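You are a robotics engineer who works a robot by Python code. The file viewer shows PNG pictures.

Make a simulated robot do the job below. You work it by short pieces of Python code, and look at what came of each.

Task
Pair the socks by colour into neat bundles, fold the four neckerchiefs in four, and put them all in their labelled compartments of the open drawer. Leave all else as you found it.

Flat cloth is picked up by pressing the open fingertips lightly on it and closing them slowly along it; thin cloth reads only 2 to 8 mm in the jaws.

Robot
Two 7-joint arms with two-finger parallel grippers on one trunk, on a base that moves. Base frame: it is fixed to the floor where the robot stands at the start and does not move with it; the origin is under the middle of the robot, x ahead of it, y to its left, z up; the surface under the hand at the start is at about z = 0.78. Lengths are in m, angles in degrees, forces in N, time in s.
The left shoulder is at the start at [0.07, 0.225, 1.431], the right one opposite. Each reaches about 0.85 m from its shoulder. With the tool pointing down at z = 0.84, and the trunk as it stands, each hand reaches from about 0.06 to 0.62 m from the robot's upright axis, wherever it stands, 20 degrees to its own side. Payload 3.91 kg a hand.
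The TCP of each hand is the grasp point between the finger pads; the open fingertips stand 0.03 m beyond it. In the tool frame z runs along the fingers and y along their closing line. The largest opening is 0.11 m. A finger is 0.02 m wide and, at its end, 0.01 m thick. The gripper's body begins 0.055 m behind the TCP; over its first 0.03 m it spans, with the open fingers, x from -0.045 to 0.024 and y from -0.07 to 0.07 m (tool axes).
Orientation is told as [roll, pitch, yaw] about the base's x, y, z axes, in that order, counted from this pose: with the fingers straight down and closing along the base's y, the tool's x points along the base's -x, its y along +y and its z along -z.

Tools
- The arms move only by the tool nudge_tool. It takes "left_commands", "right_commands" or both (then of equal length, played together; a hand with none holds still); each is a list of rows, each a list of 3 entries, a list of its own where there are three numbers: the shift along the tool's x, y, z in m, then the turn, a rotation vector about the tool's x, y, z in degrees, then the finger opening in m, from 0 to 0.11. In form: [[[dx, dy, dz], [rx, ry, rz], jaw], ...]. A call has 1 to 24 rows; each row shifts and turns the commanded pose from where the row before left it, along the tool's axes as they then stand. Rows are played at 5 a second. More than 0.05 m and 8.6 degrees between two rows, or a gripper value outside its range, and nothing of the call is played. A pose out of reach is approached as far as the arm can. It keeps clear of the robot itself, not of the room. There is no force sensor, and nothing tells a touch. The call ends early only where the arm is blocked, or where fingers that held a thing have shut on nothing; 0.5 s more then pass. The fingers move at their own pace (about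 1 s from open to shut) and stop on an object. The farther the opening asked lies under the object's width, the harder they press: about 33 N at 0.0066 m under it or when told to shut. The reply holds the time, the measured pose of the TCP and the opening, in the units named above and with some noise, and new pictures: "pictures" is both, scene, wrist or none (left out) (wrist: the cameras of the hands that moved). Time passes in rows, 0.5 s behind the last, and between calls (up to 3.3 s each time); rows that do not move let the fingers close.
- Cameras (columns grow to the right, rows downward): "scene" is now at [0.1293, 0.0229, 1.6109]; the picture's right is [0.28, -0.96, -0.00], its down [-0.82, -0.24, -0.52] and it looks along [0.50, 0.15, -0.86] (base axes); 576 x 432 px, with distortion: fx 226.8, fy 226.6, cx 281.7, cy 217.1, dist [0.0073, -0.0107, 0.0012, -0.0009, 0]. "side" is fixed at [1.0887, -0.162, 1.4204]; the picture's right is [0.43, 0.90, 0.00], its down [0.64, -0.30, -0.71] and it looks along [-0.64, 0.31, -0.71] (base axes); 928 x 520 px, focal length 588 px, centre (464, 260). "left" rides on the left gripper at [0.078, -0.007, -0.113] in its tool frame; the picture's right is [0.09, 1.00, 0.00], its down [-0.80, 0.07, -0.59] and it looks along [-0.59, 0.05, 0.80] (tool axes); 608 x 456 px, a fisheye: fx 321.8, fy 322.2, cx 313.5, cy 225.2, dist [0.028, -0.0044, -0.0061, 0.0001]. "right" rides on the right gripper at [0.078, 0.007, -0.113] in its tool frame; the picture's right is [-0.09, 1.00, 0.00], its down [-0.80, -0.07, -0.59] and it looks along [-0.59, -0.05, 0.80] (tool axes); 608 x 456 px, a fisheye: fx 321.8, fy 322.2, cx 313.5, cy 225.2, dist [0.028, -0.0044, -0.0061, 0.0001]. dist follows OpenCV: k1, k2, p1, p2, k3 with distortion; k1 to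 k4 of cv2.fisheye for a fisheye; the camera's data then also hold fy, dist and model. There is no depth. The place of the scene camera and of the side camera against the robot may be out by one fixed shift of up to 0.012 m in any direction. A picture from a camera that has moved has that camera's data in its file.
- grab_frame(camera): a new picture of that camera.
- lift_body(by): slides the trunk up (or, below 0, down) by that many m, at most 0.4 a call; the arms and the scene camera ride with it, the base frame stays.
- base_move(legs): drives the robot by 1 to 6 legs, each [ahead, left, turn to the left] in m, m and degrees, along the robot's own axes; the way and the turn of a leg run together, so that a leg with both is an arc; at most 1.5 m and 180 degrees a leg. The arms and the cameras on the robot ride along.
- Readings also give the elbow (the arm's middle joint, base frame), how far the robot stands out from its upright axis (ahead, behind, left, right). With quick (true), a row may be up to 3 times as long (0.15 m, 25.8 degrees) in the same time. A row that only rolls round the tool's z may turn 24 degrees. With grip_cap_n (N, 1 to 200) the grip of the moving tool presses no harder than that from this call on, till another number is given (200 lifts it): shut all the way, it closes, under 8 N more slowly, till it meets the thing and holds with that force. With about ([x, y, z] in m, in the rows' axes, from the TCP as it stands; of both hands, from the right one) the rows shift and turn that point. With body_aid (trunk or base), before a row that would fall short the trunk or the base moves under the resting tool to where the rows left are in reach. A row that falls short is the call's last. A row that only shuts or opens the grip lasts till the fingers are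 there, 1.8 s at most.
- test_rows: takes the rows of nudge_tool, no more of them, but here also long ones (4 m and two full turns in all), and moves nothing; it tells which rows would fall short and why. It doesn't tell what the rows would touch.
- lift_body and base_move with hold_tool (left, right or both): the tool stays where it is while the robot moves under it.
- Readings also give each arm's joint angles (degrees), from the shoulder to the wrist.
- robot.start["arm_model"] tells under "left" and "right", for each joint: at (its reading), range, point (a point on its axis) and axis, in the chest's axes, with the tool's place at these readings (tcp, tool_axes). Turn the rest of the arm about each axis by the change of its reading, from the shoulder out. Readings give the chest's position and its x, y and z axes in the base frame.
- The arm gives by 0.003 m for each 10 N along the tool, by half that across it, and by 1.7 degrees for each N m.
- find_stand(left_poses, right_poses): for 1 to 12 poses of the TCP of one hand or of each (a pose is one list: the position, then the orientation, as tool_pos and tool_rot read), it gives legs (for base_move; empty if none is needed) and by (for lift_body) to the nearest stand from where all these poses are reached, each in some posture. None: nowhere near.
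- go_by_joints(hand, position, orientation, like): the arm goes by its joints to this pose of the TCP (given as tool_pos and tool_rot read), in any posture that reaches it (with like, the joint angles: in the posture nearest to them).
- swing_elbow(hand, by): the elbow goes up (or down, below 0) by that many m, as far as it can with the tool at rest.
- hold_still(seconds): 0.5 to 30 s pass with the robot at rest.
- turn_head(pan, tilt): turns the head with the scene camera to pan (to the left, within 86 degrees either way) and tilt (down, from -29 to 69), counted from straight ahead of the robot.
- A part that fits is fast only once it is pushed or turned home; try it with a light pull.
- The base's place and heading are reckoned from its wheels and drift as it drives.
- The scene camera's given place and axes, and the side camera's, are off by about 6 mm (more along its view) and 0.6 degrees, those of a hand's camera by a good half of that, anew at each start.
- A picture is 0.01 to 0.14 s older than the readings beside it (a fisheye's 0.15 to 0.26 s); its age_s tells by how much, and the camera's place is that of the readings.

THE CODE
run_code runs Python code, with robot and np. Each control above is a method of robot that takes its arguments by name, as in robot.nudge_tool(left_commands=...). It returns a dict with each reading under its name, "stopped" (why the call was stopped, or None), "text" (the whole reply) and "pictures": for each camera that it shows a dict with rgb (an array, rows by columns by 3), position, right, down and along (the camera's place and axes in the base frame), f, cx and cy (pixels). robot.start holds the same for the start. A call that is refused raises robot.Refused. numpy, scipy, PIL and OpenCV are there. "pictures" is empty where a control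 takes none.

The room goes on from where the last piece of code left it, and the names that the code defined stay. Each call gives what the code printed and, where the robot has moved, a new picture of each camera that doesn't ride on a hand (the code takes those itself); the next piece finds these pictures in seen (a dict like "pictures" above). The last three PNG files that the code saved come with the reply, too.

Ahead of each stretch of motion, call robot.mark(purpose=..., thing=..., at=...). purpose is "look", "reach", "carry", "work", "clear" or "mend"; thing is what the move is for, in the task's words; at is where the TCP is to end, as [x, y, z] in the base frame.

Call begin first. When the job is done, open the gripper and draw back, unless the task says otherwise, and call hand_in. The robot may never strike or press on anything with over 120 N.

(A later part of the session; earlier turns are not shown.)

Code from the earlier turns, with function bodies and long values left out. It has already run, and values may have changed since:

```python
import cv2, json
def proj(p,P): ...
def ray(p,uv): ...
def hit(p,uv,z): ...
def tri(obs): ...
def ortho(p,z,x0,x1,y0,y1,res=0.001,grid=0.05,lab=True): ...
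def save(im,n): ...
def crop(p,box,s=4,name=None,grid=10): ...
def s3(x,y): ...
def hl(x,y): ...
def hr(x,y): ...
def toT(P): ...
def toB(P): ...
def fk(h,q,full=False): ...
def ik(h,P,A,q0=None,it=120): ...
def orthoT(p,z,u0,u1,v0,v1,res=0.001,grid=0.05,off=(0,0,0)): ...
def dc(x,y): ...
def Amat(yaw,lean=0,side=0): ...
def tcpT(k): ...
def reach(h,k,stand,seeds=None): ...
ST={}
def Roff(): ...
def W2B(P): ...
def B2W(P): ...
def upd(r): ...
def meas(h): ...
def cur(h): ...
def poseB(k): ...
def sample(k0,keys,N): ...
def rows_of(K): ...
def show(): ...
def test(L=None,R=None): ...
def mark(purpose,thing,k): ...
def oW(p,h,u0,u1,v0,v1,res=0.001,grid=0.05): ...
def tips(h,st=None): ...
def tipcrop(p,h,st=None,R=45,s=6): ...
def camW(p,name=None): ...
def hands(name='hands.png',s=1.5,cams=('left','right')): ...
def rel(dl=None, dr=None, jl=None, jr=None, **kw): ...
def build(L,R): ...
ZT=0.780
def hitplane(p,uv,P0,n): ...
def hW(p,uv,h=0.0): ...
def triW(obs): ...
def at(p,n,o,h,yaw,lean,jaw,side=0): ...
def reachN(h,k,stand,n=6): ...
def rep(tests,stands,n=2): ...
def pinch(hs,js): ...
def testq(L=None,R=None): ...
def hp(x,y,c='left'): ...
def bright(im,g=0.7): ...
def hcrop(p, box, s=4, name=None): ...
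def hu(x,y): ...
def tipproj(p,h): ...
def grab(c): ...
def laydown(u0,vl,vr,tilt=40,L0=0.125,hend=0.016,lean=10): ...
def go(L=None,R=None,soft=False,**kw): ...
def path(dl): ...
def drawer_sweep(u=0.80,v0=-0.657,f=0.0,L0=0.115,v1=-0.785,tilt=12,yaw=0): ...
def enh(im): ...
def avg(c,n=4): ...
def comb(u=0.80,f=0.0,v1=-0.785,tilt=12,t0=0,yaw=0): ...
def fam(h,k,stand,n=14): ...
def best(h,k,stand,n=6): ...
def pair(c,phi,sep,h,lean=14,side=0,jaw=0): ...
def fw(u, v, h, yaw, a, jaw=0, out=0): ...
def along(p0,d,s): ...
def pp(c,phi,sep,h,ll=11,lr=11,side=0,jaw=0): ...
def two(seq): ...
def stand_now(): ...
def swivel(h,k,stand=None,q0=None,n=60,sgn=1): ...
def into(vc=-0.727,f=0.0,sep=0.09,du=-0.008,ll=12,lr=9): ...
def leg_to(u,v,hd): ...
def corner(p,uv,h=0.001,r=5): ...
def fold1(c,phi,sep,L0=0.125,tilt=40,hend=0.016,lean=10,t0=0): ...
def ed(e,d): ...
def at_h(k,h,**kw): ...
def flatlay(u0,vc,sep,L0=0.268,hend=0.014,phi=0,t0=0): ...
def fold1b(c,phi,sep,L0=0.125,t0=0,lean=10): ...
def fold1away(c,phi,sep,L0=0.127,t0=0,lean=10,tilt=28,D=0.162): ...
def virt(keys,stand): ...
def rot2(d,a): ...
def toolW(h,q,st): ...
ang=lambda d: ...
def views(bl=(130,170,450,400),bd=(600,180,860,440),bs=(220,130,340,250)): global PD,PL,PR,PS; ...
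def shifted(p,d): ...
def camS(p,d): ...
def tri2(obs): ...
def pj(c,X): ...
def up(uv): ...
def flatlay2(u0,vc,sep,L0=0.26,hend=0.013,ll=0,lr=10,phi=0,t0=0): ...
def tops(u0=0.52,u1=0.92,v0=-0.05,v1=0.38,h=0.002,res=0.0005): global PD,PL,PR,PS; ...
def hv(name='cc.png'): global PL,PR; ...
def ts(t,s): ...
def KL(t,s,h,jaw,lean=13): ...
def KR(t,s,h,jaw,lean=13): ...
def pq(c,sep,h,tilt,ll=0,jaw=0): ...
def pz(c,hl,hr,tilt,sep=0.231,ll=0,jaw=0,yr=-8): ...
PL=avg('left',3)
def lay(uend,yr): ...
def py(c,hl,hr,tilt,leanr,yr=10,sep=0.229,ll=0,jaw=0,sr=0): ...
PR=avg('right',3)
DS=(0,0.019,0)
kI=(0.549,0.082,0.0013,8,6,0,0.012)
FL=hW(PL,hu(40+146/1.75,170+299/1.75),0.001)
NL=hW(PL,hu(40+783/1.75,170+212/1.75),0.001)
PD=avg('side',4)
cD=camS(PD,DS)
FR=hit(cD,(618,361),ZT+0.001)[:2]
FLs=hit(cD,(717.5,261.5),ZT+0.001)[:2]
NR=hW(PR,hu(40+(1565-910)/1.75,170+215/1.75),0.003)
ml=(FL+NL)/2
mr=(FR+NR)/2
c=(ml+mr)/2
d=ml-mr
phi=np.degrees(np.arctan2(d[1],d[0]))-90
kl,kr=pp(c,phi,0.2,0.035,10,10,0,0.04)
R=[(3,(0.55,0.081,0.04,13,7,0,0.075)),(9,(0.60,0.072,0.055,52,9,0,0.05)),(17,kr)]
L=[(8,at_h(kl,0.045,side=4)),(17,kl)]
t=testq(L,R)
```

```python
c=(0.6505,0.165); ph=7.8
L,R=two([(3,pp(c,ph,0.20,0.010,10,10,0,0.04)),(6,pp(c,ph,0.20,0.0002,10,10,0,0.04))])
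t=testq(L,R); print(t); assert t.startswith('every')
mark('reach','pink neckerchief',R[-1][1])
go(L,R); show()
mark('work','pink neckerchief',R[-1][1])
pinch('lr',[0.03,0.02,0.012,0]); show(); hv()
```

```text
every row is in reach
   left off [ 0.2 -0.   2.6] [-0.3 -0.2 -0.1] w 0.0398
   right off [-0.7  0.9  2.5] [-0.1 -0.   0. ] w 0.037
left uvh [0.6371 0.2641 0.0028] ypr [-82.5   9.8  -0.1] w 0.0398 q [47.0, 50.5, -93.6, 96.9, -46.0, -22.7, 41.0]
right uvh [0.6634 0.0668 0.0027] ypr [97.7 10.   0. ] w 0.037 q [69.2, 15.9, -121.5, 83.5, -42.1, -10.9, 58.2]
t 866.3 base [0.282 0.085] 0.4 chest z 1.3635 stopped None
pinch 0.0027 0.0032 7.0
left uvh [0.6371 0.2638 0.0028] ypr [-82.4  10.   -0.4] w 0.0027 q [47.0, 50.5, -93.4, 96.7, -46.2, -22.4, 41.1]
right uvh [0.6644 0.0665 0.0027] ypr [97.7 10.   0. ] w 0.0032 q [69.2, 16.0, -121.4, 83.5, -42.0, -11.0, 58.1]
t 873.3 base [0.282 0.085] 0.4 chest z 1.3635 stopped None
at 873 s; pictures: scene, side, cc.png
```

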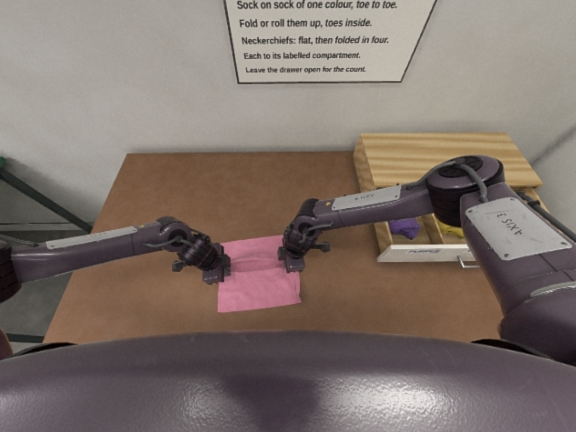

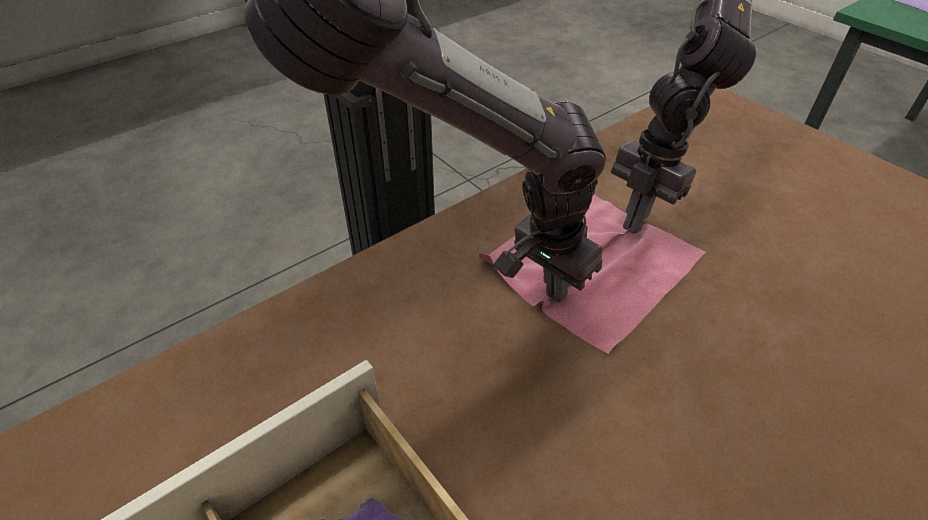

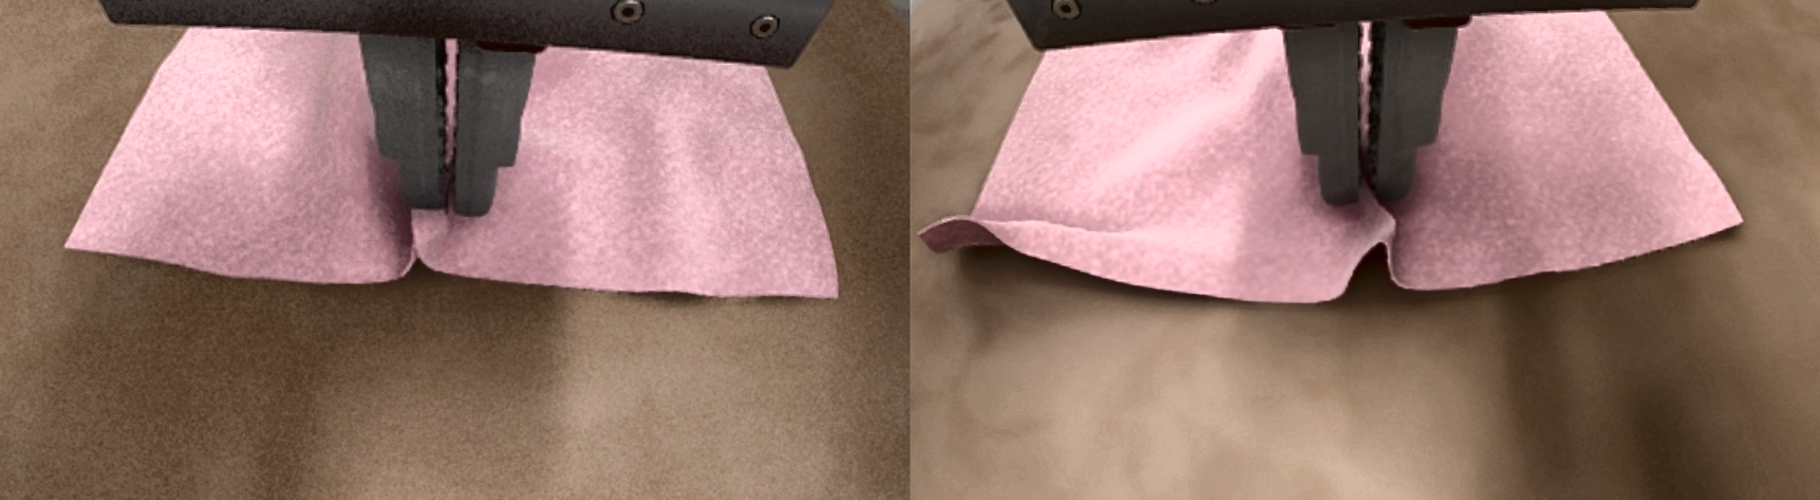

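```python
L,R=two([(4,pp((0.655,0.165),9,0.20,0.04,10,10,0)),(9,pp((0.685,0.165),13,0.202,0.115,10,10,2)),(13,pp((0.735,0.165),18,0.202,0.152,10,10,4)),(18,pp((0.79,0.165),22,0.202,0.152,10,10,5))])
t=testq(L,R); print(t); assert t.startswith('every')
mark('work','pink neckerchief',R[-1][1])
go(L,R); show(); hv()
PD=avg('side',3); PS=avg('scene',4)
save(np.hstack([cv2.resize(PD['rgb'][130:430,480:830],None,fx=2.6,fy=2.6,interpolation=cv2.INTER_CUBIC),cv2.resize(PS['rgb'][190:320,190:340],(900,780),interpolation=cv2.INTER_CUBIC)]),'ca.png')
```

```text
every row is in reach
   left off [-0.1 -0.   0.2] [-0.2 -0.   0.1] w 0.0018
   right off [-0.9  0.1  0.9] [-0.3 -0.2 -0.3] w 0.0017
left uvh [0.7521 0.2586 0.1522] ypr [-68.2  10.    5.1] w 0.0018 q [62.8, 49.9, -81.8, 102.7, -68.8, -21.1, 67.7]
right uvh [0.8269 0.0715 0.1529] ypr [111.7   9.8  -5.3] w 0.0017 q [89.4, 12.5, -117.6, 72.8, -52.5, 11.0, 42.8]
t 877.3 base [0.282 0.085] 0.4 chest z 1.3611 stopped None
at 878 s; pictures: scene, side, cc.png, ca.png
```

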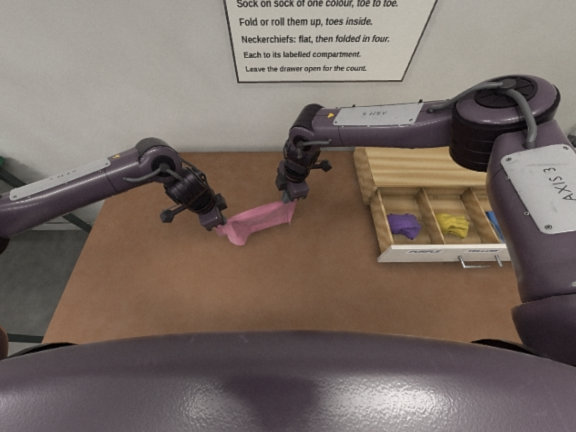

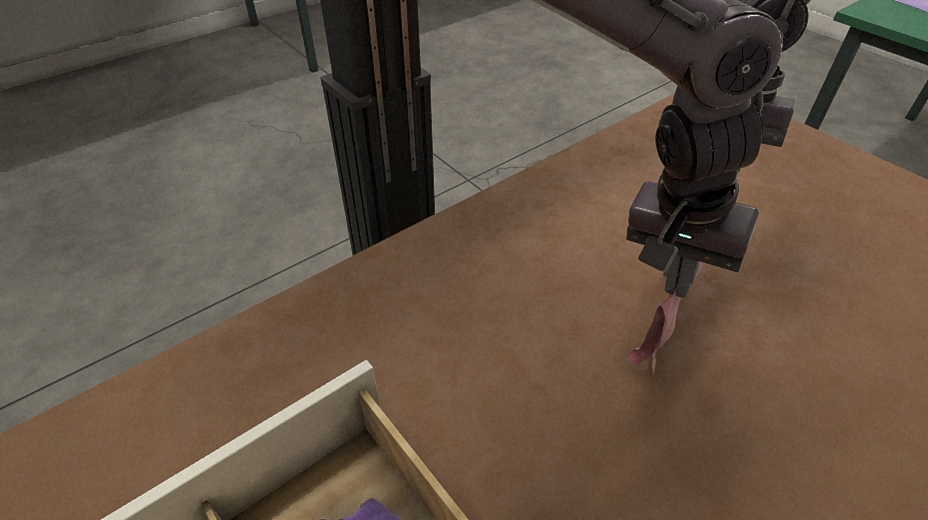

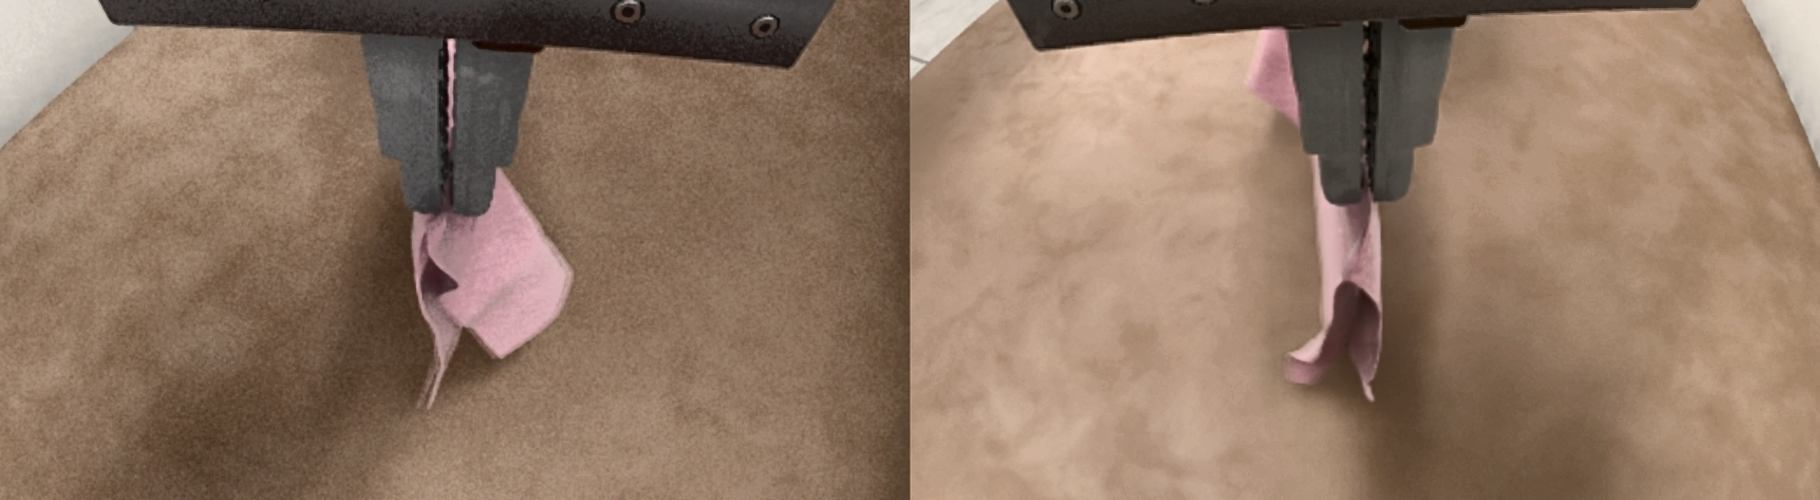

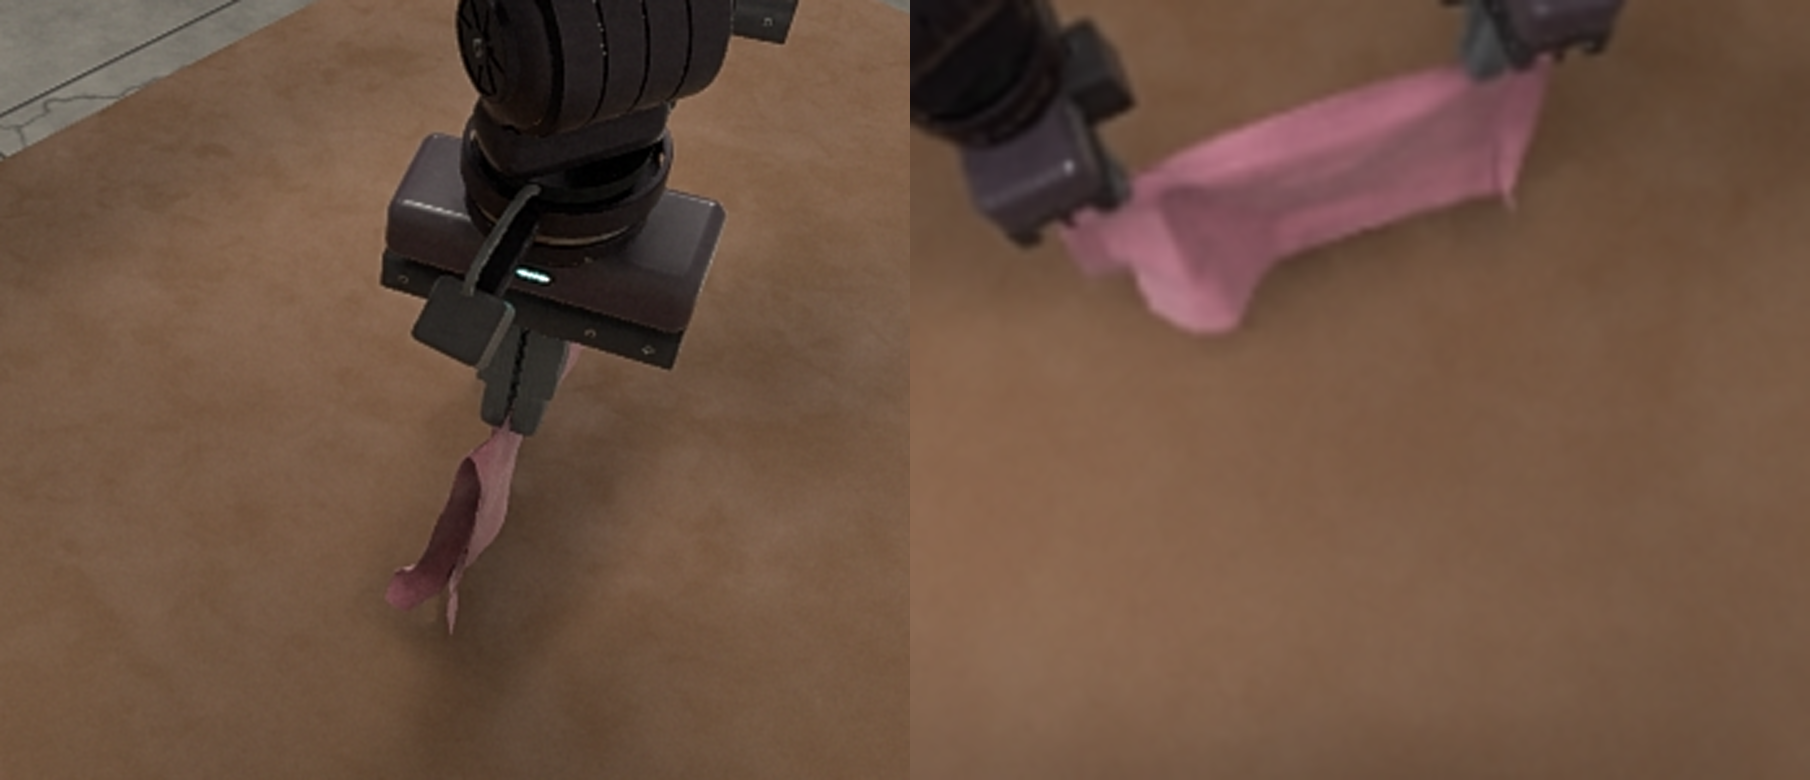

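```python
hv()
PD=avg('side',3); PS=avg('scene',6)
save(np.hstack([cv2.resize(PD['rgb'][230:400,570:760],None,fx=4.6,fy=4.6,interpolation=cv2.INTER_CUBIC)[:780],enh(bright(cv2.resize(PS['rgb'][180:270,205:315],(953,780),interpolation=cv2.INTER_CUBIC)))]),'ca.png')
show()
```

```text
left uvh [0.7521 0.2586 0.1522] ypr [-68.2  10.    5.1] w 0.0018 q [62.8, 49.9, -81.8, 102.7, -68.8, -21.1, 67.7]
right uvh [0.8269 0.0715 0.1529] ypr [111.7   9.8  -5.3] w 0.0017 q [89.4, 12.5, -117.6, 72.8, -52.5, 11.0, 42.8]
t 877.3 base [0.282 0.085] 0.4 chest z 1.3611 stopped None
at 878 s; pictures: cc.png, ca.png
```

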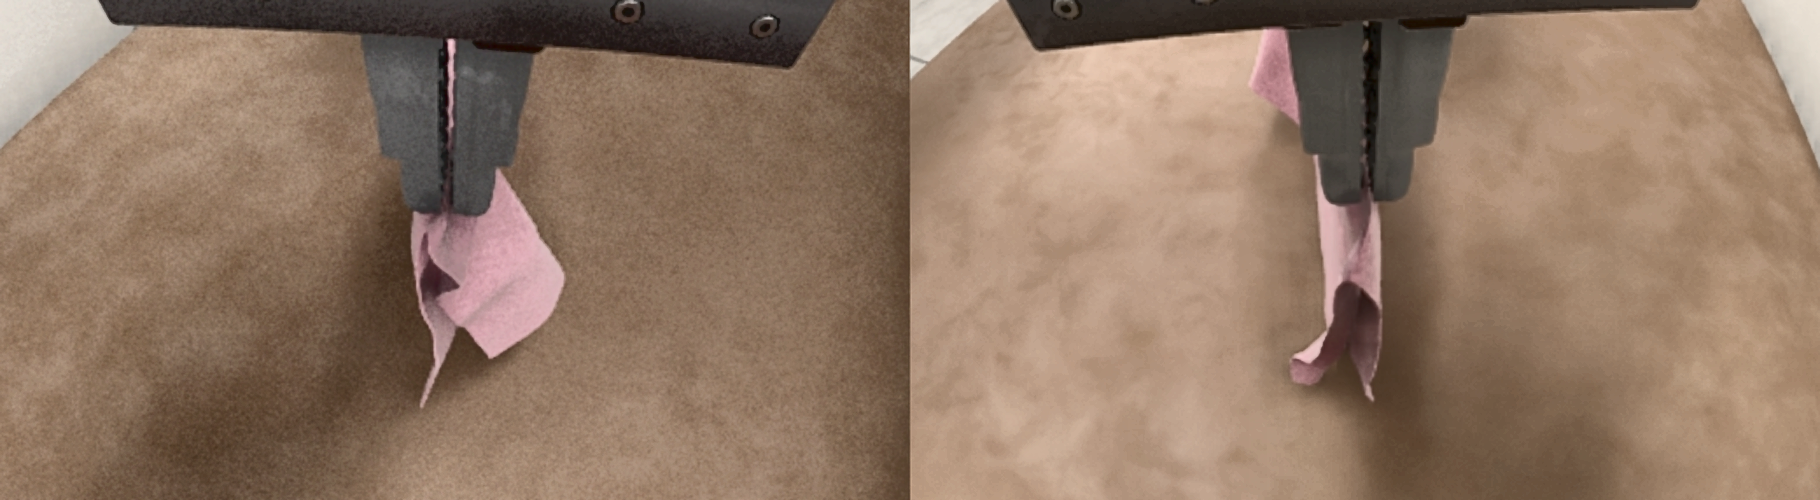

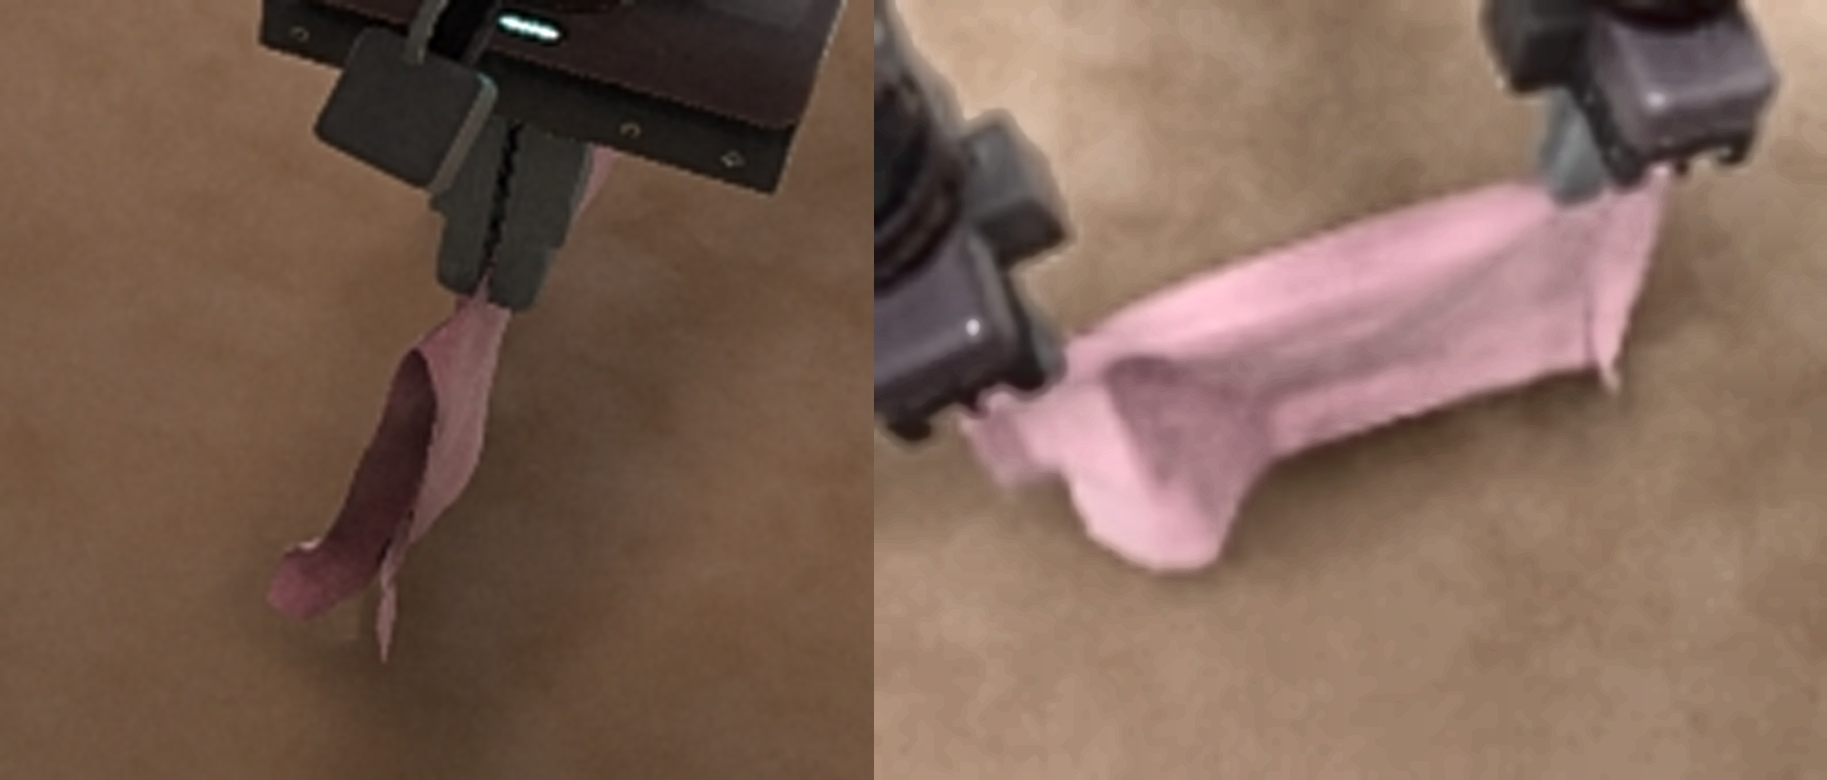

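```python
c0=(0.585,0.086)
seq=[(4,pp((0.765,0.155),22,0.203,0.154,10,10,5)),(12,pp((0.645,0.11),22,0.203,0.156,10,10,5)),(18,pp(c0,22,0.203,0.148,10,10,5))]
L,R=two(seq)
full=seq+[(18+t,k) for t,k in fold1away(c0,22,0.203)]
t=testq(*two(full)); print(t); assert t.startswith('every')
t=testq(L,R); print(t); assert t.startswith('every')
mark('work','pink neckerchief',full[-1][1][1])
go(L,R); show()
hv('cb.png')
L,R=two(fold1away(c0,22,0.203))
t=testq(L,R); print(t); assert t.startswith('every')
go(L,R); show(); hv()
```

```text
right hand would fall short: row 21, 22, 23, 24 (row 21: joint 3 at its end (1 is at the shoulder); short by 0.005 m and 1.0 degrees; the last pose is in reach with the trunk moved by -0.15 m; with body_aid the robot looks for a p
Traceback (most recent call last):
  File "code260", line 5, in <module>
    t=testq(*two(full)); print(t); assert t.startswith('every')
                                          ~~~~~~~~~~~~^^^^^^^^^
AssertionError
at 878 s; pictures: scene, side
```

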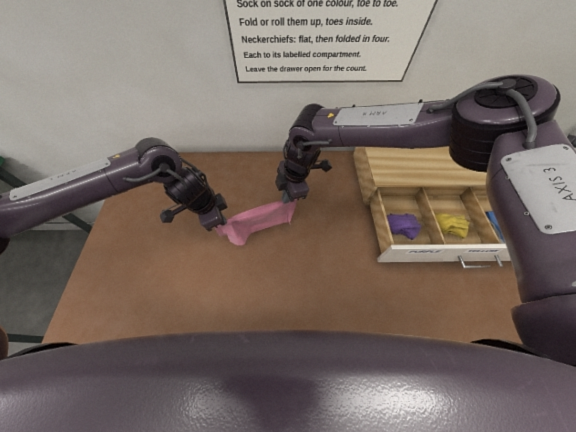

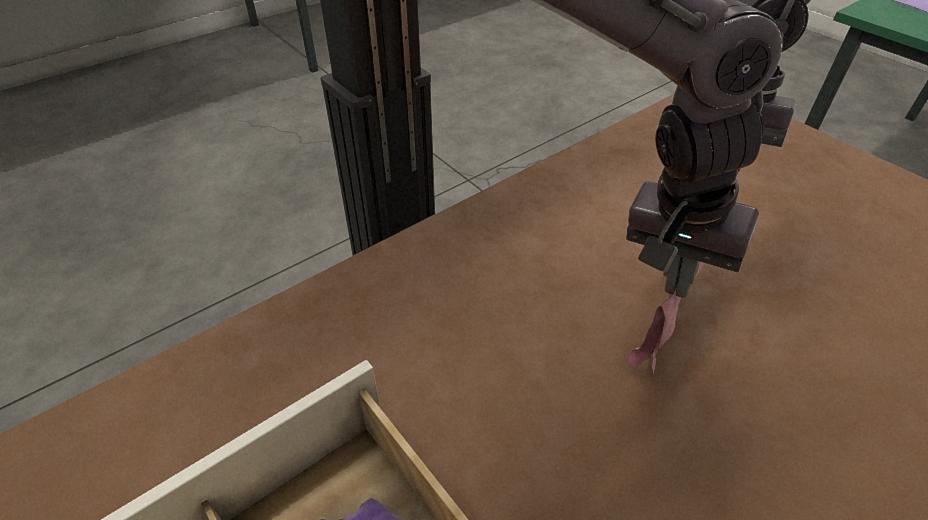

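```python
def planA(c0,ph,tilt=28,D=0.162):
    cs=np.array((0.79,0.165)); c0=np.array(c0)
    m=lambda a:(cs+(c0-cs)*a,22+(ph-22)*a)
    seq=[(4,pp(*m(0.12),0.203,0.154,10,10,5)),(13,pp(*m(0.72),0.203,0.156,10,10,5)),(19,pp(*m(1),0.203,0.148,10,10,5))]
    return seq,seq+[(19+t,k) for t,k in fold1away(c0,ph,0.203,tilt=tilt,D=D)]
for c0 in [(0.585,0.086),(0.56,0.06),(0.54,0.06),(0.56,0.03)]:
    for ph in (22,14):
        for tilt in (28,20):
            s,f=planA(c0,ph,tilt)
            print(c0,ph,tilt,testq(*two(f))[:130])
```

```text
(0.585, 0.086) 22 28 right hand would fall short: row 21, 22, 23, 24 (row 21: joint 3 at its end (1 is at the shoulder); short by 0.005 m and 1.0 degre
(0.585, 0.086) 22 20 right hand would fall short: row 23, 24 (row 23: joint 3 at its end (1 is at the shoulder); short by 0.006 m and 0.0 degrees; anot
(0.585, 0.086) 14 28 right hand would fall short: row 22, 23, 24 (row 22: joint 3 at its end (1 is at the shoulder); short by 0.011 m and 2.0 degrees; 
(0.585, 0.086) 14 20 every row is in reach
(0.56, 0.06) 22 28 right hand would fall short: row 22, 23, 24 (row 22: joint 3 at its end (1 is at the shoulder); short by 0.007 m and 1.0 degrees; 
(0.56, 0.06) 22 20 every row is in reach
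(0.56, 0.06) 14 28 right hand would fall short: row 24 (row 24: joint 3 at its end (1 is at the shoulder); short by 0.01 m and 1.0 degrees; another p
(0.56, 0.06) 14 20 every row is in reach
(0.54, 0.06) 22 28 right hand would fall short: row 23, 24 (row 23: joint 3 at its end (1 is at the shoulder); short by 0.005 m and 1.0 degrees; anot
(0.54, 0.06) 22 20 every row is in reach
(0.54, 0.06) 14 28 every row is in reach
(0.54, 0.06) 14 20 every row is in reach
(0.56, 0.03) 22 28 right hand would fall short: row 22, 23, 24 (row 22: joint 3 at its end (1 is at the shoulder); short by 0.003 m and 0.0 degrees; 
(0.56, 0.03) 22 20 every row is in reach
(0.56, 0.03) 14 28 right hand would fall short: row 24 (row 24: joint 3 at its end (1 is at the shoulder); short by 0.01 m and 1.0 degrees; another p
(0.56, 0.03) 14 20 every row is in reach
at 878 s; pictures: scene, side
```

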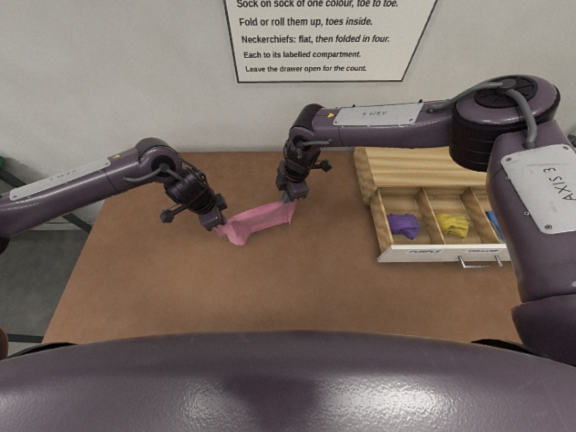

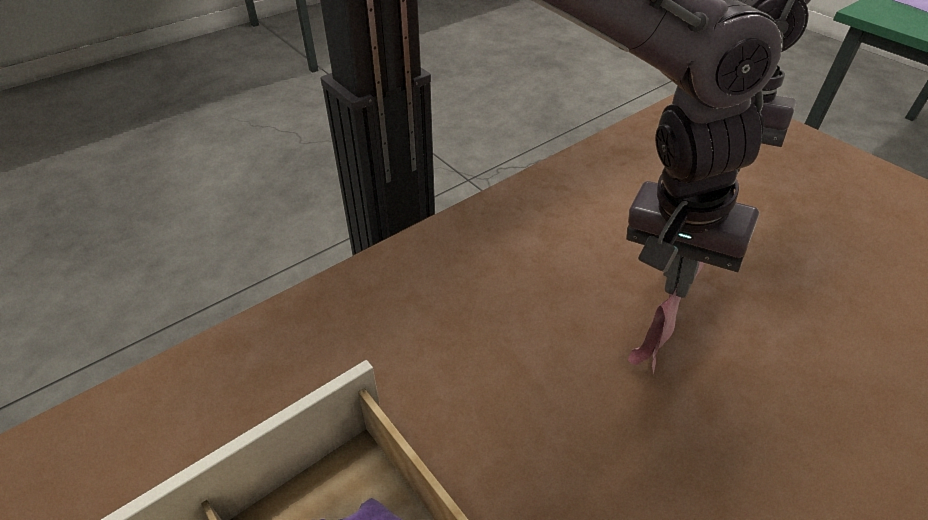

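```python
def after(c0,ph,tilt,D=0.162,t0=0):
    e=np.array([np.cos(np.radians(ph)),np.sin(np.radians(ph))]); p0=np.array(c0)+e*D; cc=p0-e*0.064
    rel_=[(3,pp(p0,ph,0.203,0.015,10,10,-tilt,0.021)),(7,pp(p0+e*0.010,ph,0.203,0.04,10,10,-tilt+8,0.024))]
    sw=[(7+5,pp(p0-e*0.005,ph-14,0.18,0.055,11,11,-4,0.03)),(7+13,pp(cc+e*0.025,ph-52,0.12,0.05,13,13,0,0.04)),(7+21,pp(cc,ph-90,0.086,0.03,13,13,0,0.04))]
    return [(t0+t,k) for t,k in rel_+sw]
for c0,ph in [((0.56,0.06),22),((0.555,0.05),20),((0.545,0.05),20),((0.55,0.04),22)]:
    for tilt in (26,23,20):
        s,f=planA(c0,ph,tilt)
        f2=f+after(c0,ph,tilt,t0=f[-1][0])
        print(c0,ph,tilt,testq(*two(f))[:60],'|',testq(*two(f2))[:130])
```

```text
(0.56, 0.06) 22 26 right hand would fall short: row 23, 24 (row 23: joint 3 at  | right hand would fall short: row 14, 15, 16 (row 14: joint 3 at its end (1 is at the shoulder); short by 0.016 m and 2.0 degrees; 
(0.56, 0.06) 22 23 right hand would fall short: row 24 (row 24: joint 3 at its  | right hand would fall short: row 14, 15 (row 14: joint 3 at its end (1 is at the shoulder); short by 0.006 m and 1.0 degrees; anot
(0.56, 0.06) 22 20 every row is in reach | every row is in reach
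(0.555, 0.05) 20 26 right hand would fall short: row 24 (row 24: joint 3 at its  | right hand would fall short: row 14, 15 (row 14: joint 3 at its end (1 is at the shoulder); short by 0.008 m and 1.0 degrees; anot
(0.555, 0.05) 20 23 every row is in reach | every row is in reach
(0.555, 0.05) 20 20 every row is in reach | every row is in reach
(0.545, 0.05) 20 26 right hand would fall short: row 24 (row 24: joint 3 at its  | right hand would fall short: row 14, 15 (row 14: joint 3 at its end (1 is at the shoulder); short by 0.003 m and 0.0 degrees; anot
(0.545, 0.05) 20 23 every row is in reach | every row is in reach
(0.545, 0.05) 20 20 every row is in reach | every row is in reach
(0.55, 0.04) 22 26 right hand would fall short: row 24 (row 24: joint 3 at its  | right hand would fall short: row 14, 15 (row 14: joint 3 at its end (1 is at the shoulder); short by 0.007 m and 1.0 degrees; anot
(0.55, 0.04) 22 23 every row is in reach | every row is in reach
(0.55, 0.04) 22 20 every row is in reach | every row is in reach
at 878 s; pictures: scene, side
```

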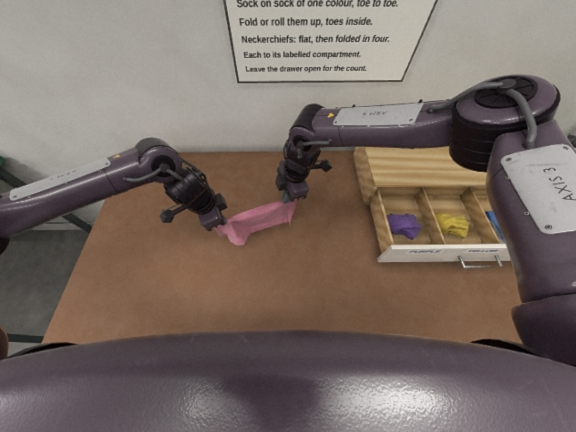

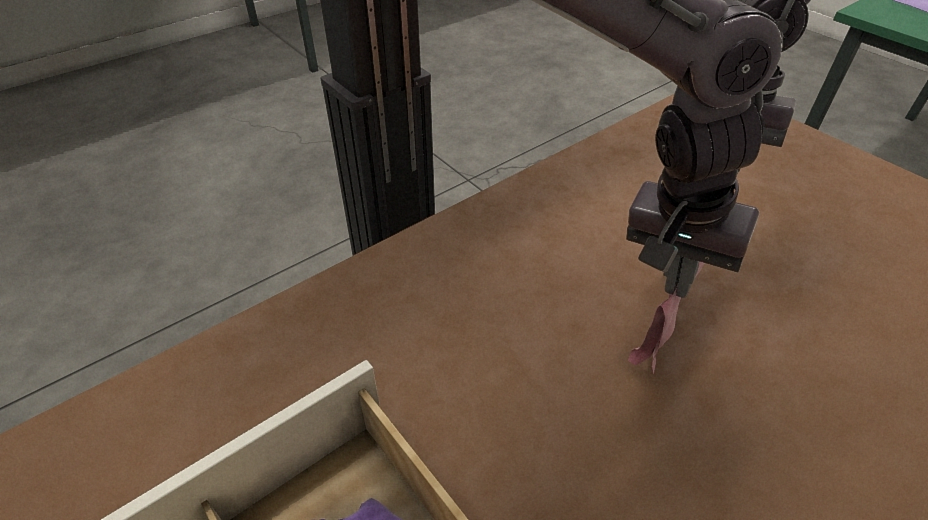

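```python
c0=(0.555,0.05); ph=20; tilt=23
s,f=planA(c0,ph,tilt)
L,R=two(s); t=testq(L,R); print(t); assert t.startswith('every')
mark('work','pink neckerchief',f[-1][1][1])
go(L,R); show(); hv('cb.png')
assert ST['left_width']>0.0012 and ST['right_width']>0.0012
L,R=two(fold1away(c0,ph,0.203,tilt=tilt))
t=testq(L,R); print(t); assert t.startswith('every')
go(L,R); show(); hv()
```

```text
every row is in reach
   left off [ 0.1 -2.3  0.2] [ 0.2 -0.1 -0.1] w 0.0018
   right off [ 0.6 -2.7  1. ] [0.4 0.4 0.3] w 0.0017
left uvh [0.5204 0.143  0.1482] ypr [-69.8   9.9   4.9] w 0.0018 q [69.9, 30.3, -110.9, 132.9, -71.0, -43.2, 118.1]
right uvh [ 0.5903 -0.0481  0.149 ] ypr [110.4  10.4  -4.7] w 0.0017 q [90.7, 49.6, -126.1, 128.3, -48.6, -18.1, 49.4]
t 882.6 base [0.282 0.085] 0.4 chest z 1.3625 stopped None
every row is in reach
   left off [0.  2.1 0.4] [ 0.3 -0.2  0.1] w 0.0018
   right off [ 1.5  2.  -0.6] [-0.1 -0.2 -0.3] w 0.0017
left uvh [0.6725 0.2029 0.0124] ypr [-69.7   9.8 -22.9] w 0.0018 q [65.5, 29.1, -111.5, 72.9, -53.5, 13.4, 62.2]
right uvh [0.7435 0.012  0.0114] ypr [109.9   9.8  22.7] w 0.0017 q [65.6, -12.1, -143.8, 22.5, -61.1, 48.9, 26.3]
t 888.7 base [0.282 0.085] 0.4 chest z 1.3632 stopped None
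at 889 s; pictures: scene, side, cb.png, cc.png
```

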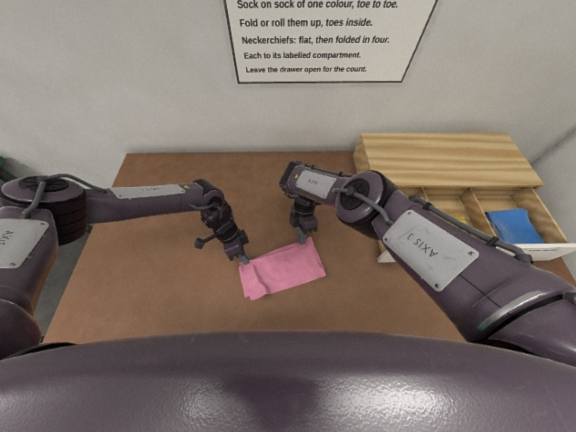

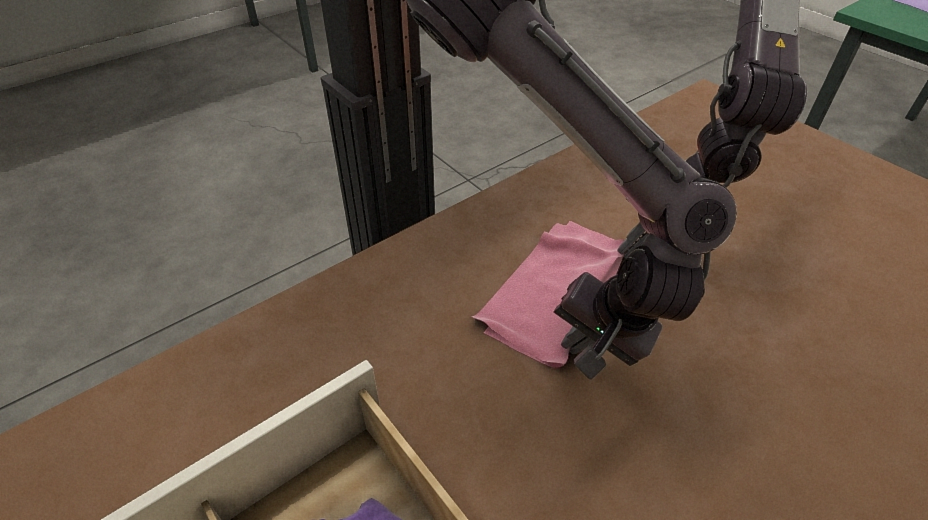

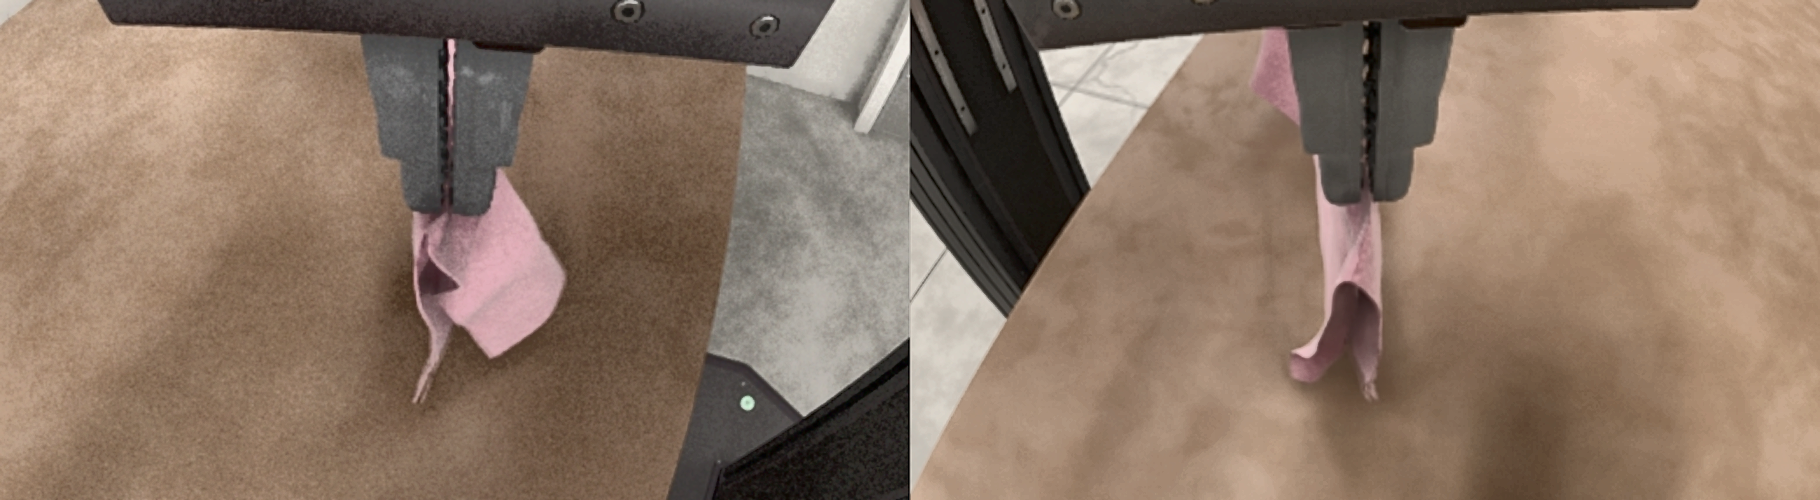

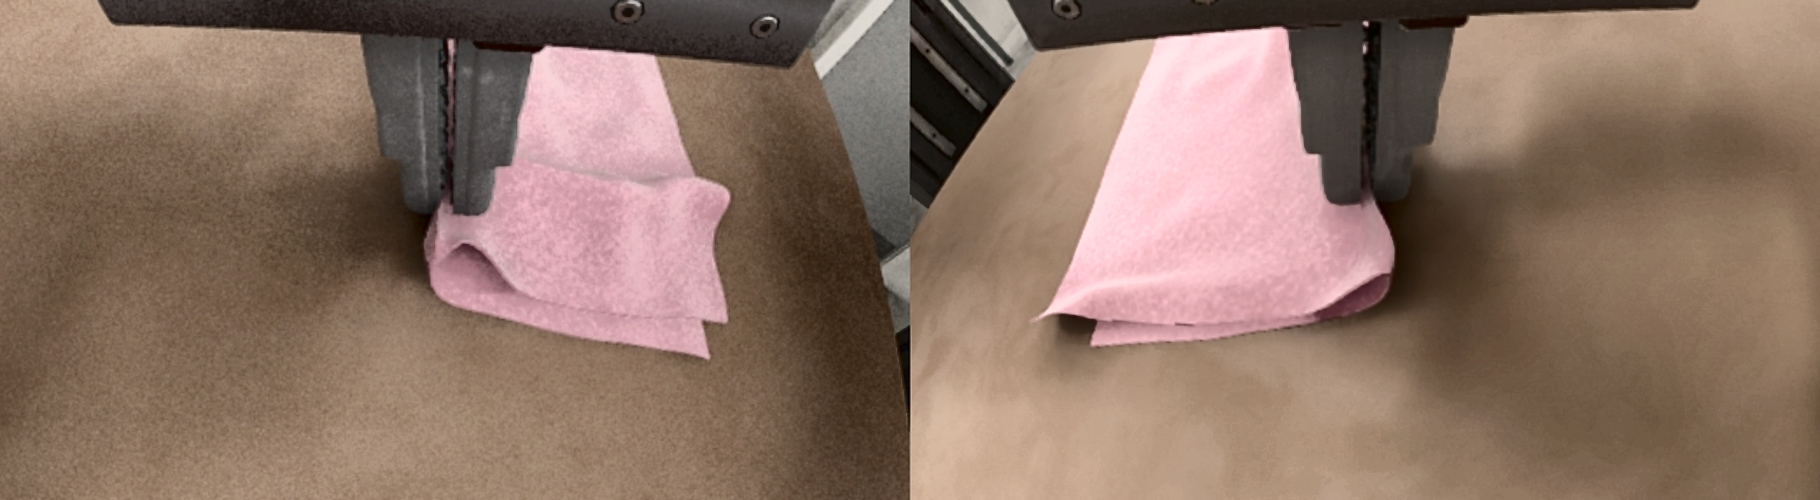

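```python
aft=after(c0,ph,tilt)
L,R=two(aft[:2]); t=testq(L,R); print(t); assert t.startswith('every')
mark('clear','pink neckerchief',R[-1][1])
go(L,R); show(); tops(0.48,0.82,-0.12,0.30); hv()
```

```text
every row is in reach
   left off [ 0.2 -0.6  0. ] [-0.1  0.3 -0.2] w 0.0238
   right off [-1.4 -2.5  0.4] [ 0.1 -0.2  0.5] w 0.0245
left uvh [0.6821 0.2036 0.04  ] ypr [-70.1  10.3 -15.2] w 0.0238 q [68.6, 35.0, -110.0, 85.0, -52.3, 3.0, 66.6]
right uvh [0.75   0.011  0.0404] ypr [110.1   9.8  15.5] w 0.0245 q [71.2, 5.4, -115.4, 47.9, -67.0, 18.5, 24.6]
t 891.4 base [0.282 0.085] 0.4 chest z 1.3624 stopped None
at 891 s; pictures: scene, side, ca.png, cb.png, cc.png
```

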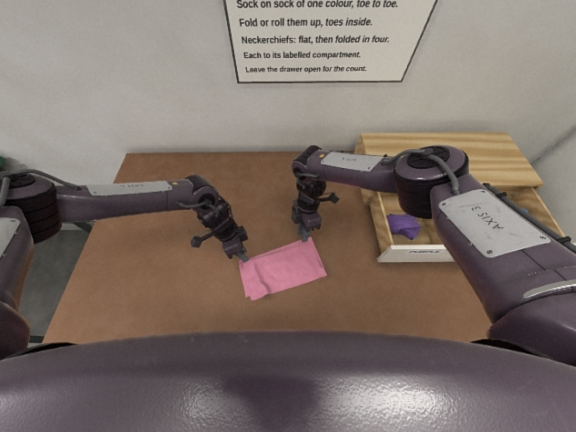

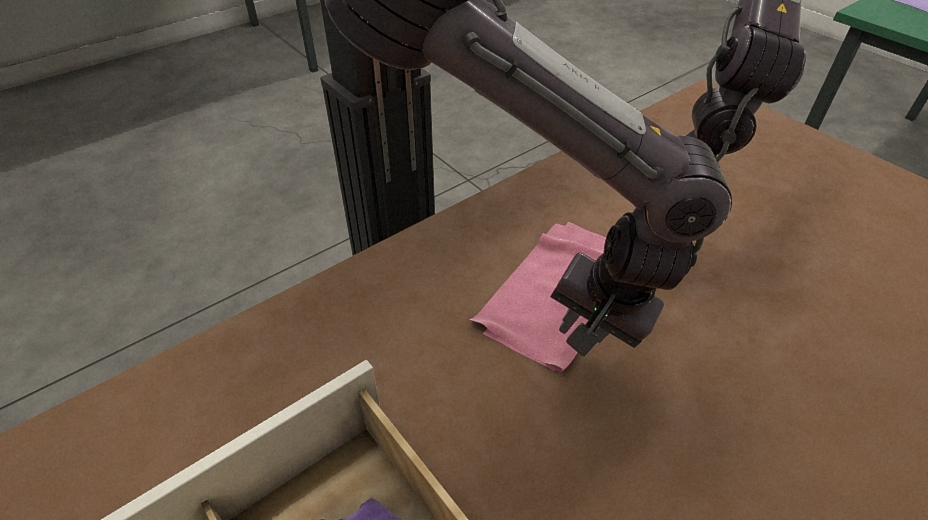

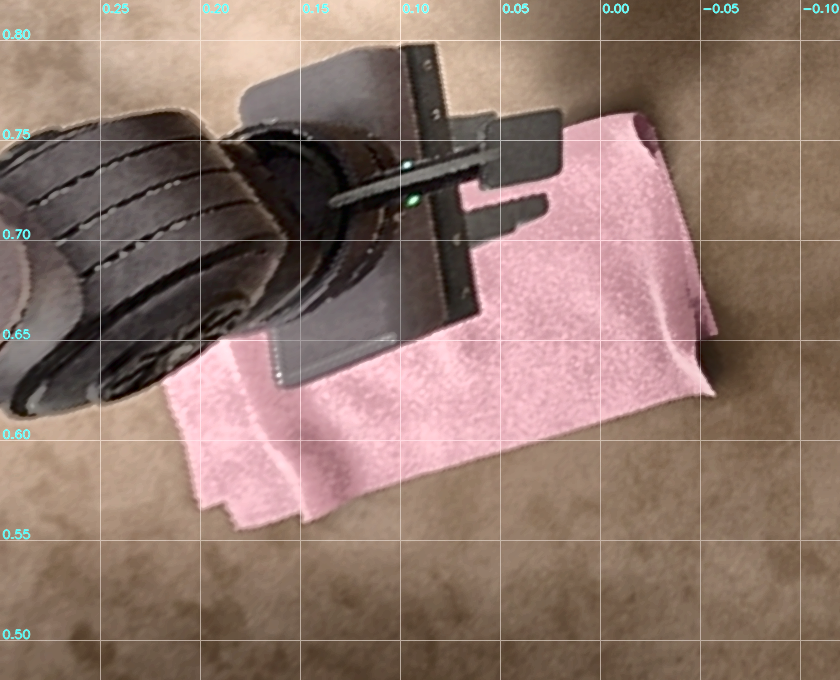

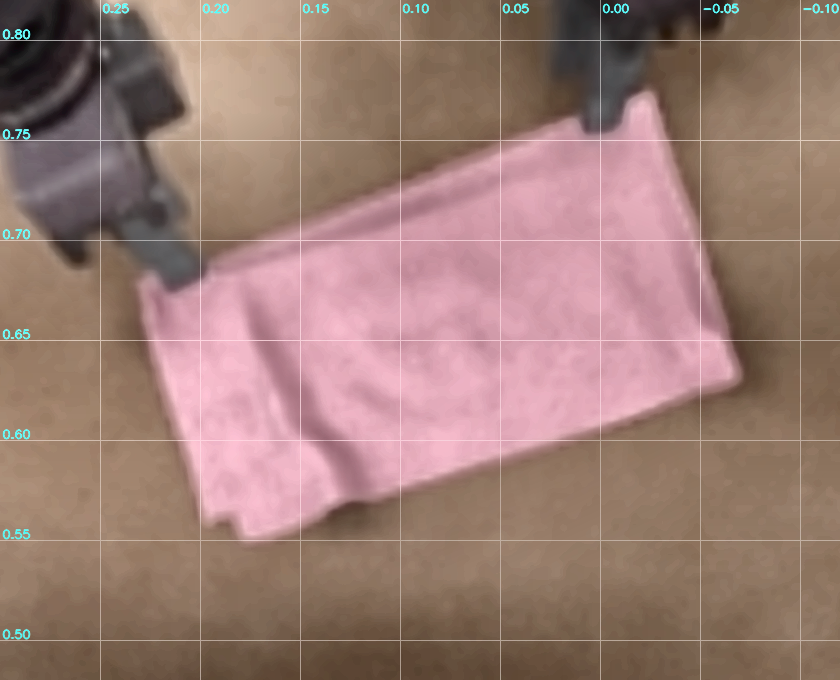

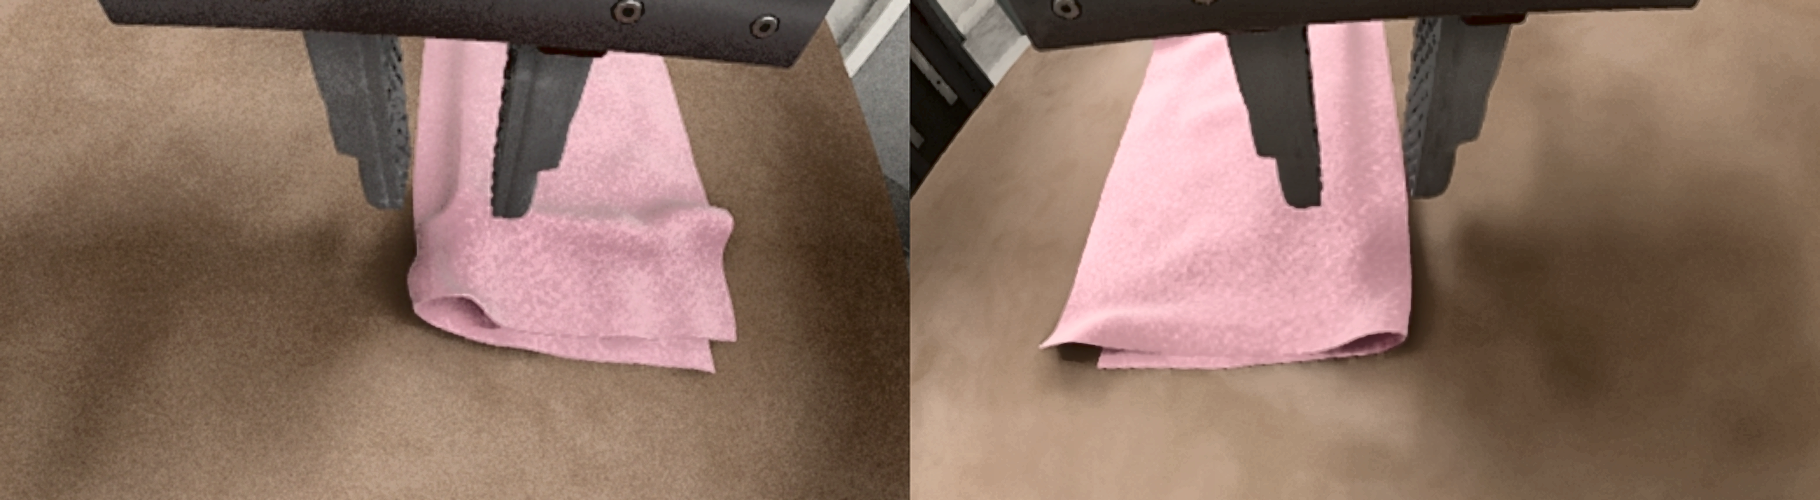

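```python
ph1=18.6; e=np.array([np.cos(np.radians(ph1)),np.sin(np.radians(ph1))]); cc=np.array([0.670,0.090]); p0=np.array([0.716,0.107])
sw=[(5,pp(p0-e*0.012,ph1-13,0.18,0.055,11,11,-4,0.03)),(13,pp(cc+e*0.012,ph1-52,0.12,0.05,13,13,0,0.04)),(21,pp(cc,ph1-90,0.084,0.03,13.5,13.5,0,0.04))]
L,R=two(sw); t=testq(L,R); print(t); assert t.startswith('every')
mark('reach','pink neckerchief',R[-1][1])
go(L,R); show(); hv()
A=ortho(PL,ZT+0.003,0.52,0.82,-0.10,0.28,0.0005,0.05); B=ortho(PR,ZT+0.003,0.52,0.82,-0.10,0.28,0.0005,0.05)
save(enh(bright(np.hstack([A,B]))),'ca.png')
```

```text
every row is in reach
   left off [-0.5  0.  -0.3] [ 0.  -0.2 -0.3] w 0.0407
   right off [0.3 1.5 0.5] [-0.2  0.3  0.3] w 0.0405
left uvh [0.7093 0.1034 0.0297] ypr [-161.4   13.3   -0.3] w 0.0407 q [76.5, 2.9, -126.9, 65.2, -51.6, 15.1, -4.4]
right uvh [0.6305 0.0781 0.0305] ypr [18.4 13.8  0.3] w 0.0405 q [45.6, 23.6, -94.0, 96.7, -54.7, -52.0, 127.2]
t 896.8 base [0.282 0.085] 0.4 chest z 1.3632 stopped None
at 897 s; pictures: scene, side, cc.png, ca.png
```

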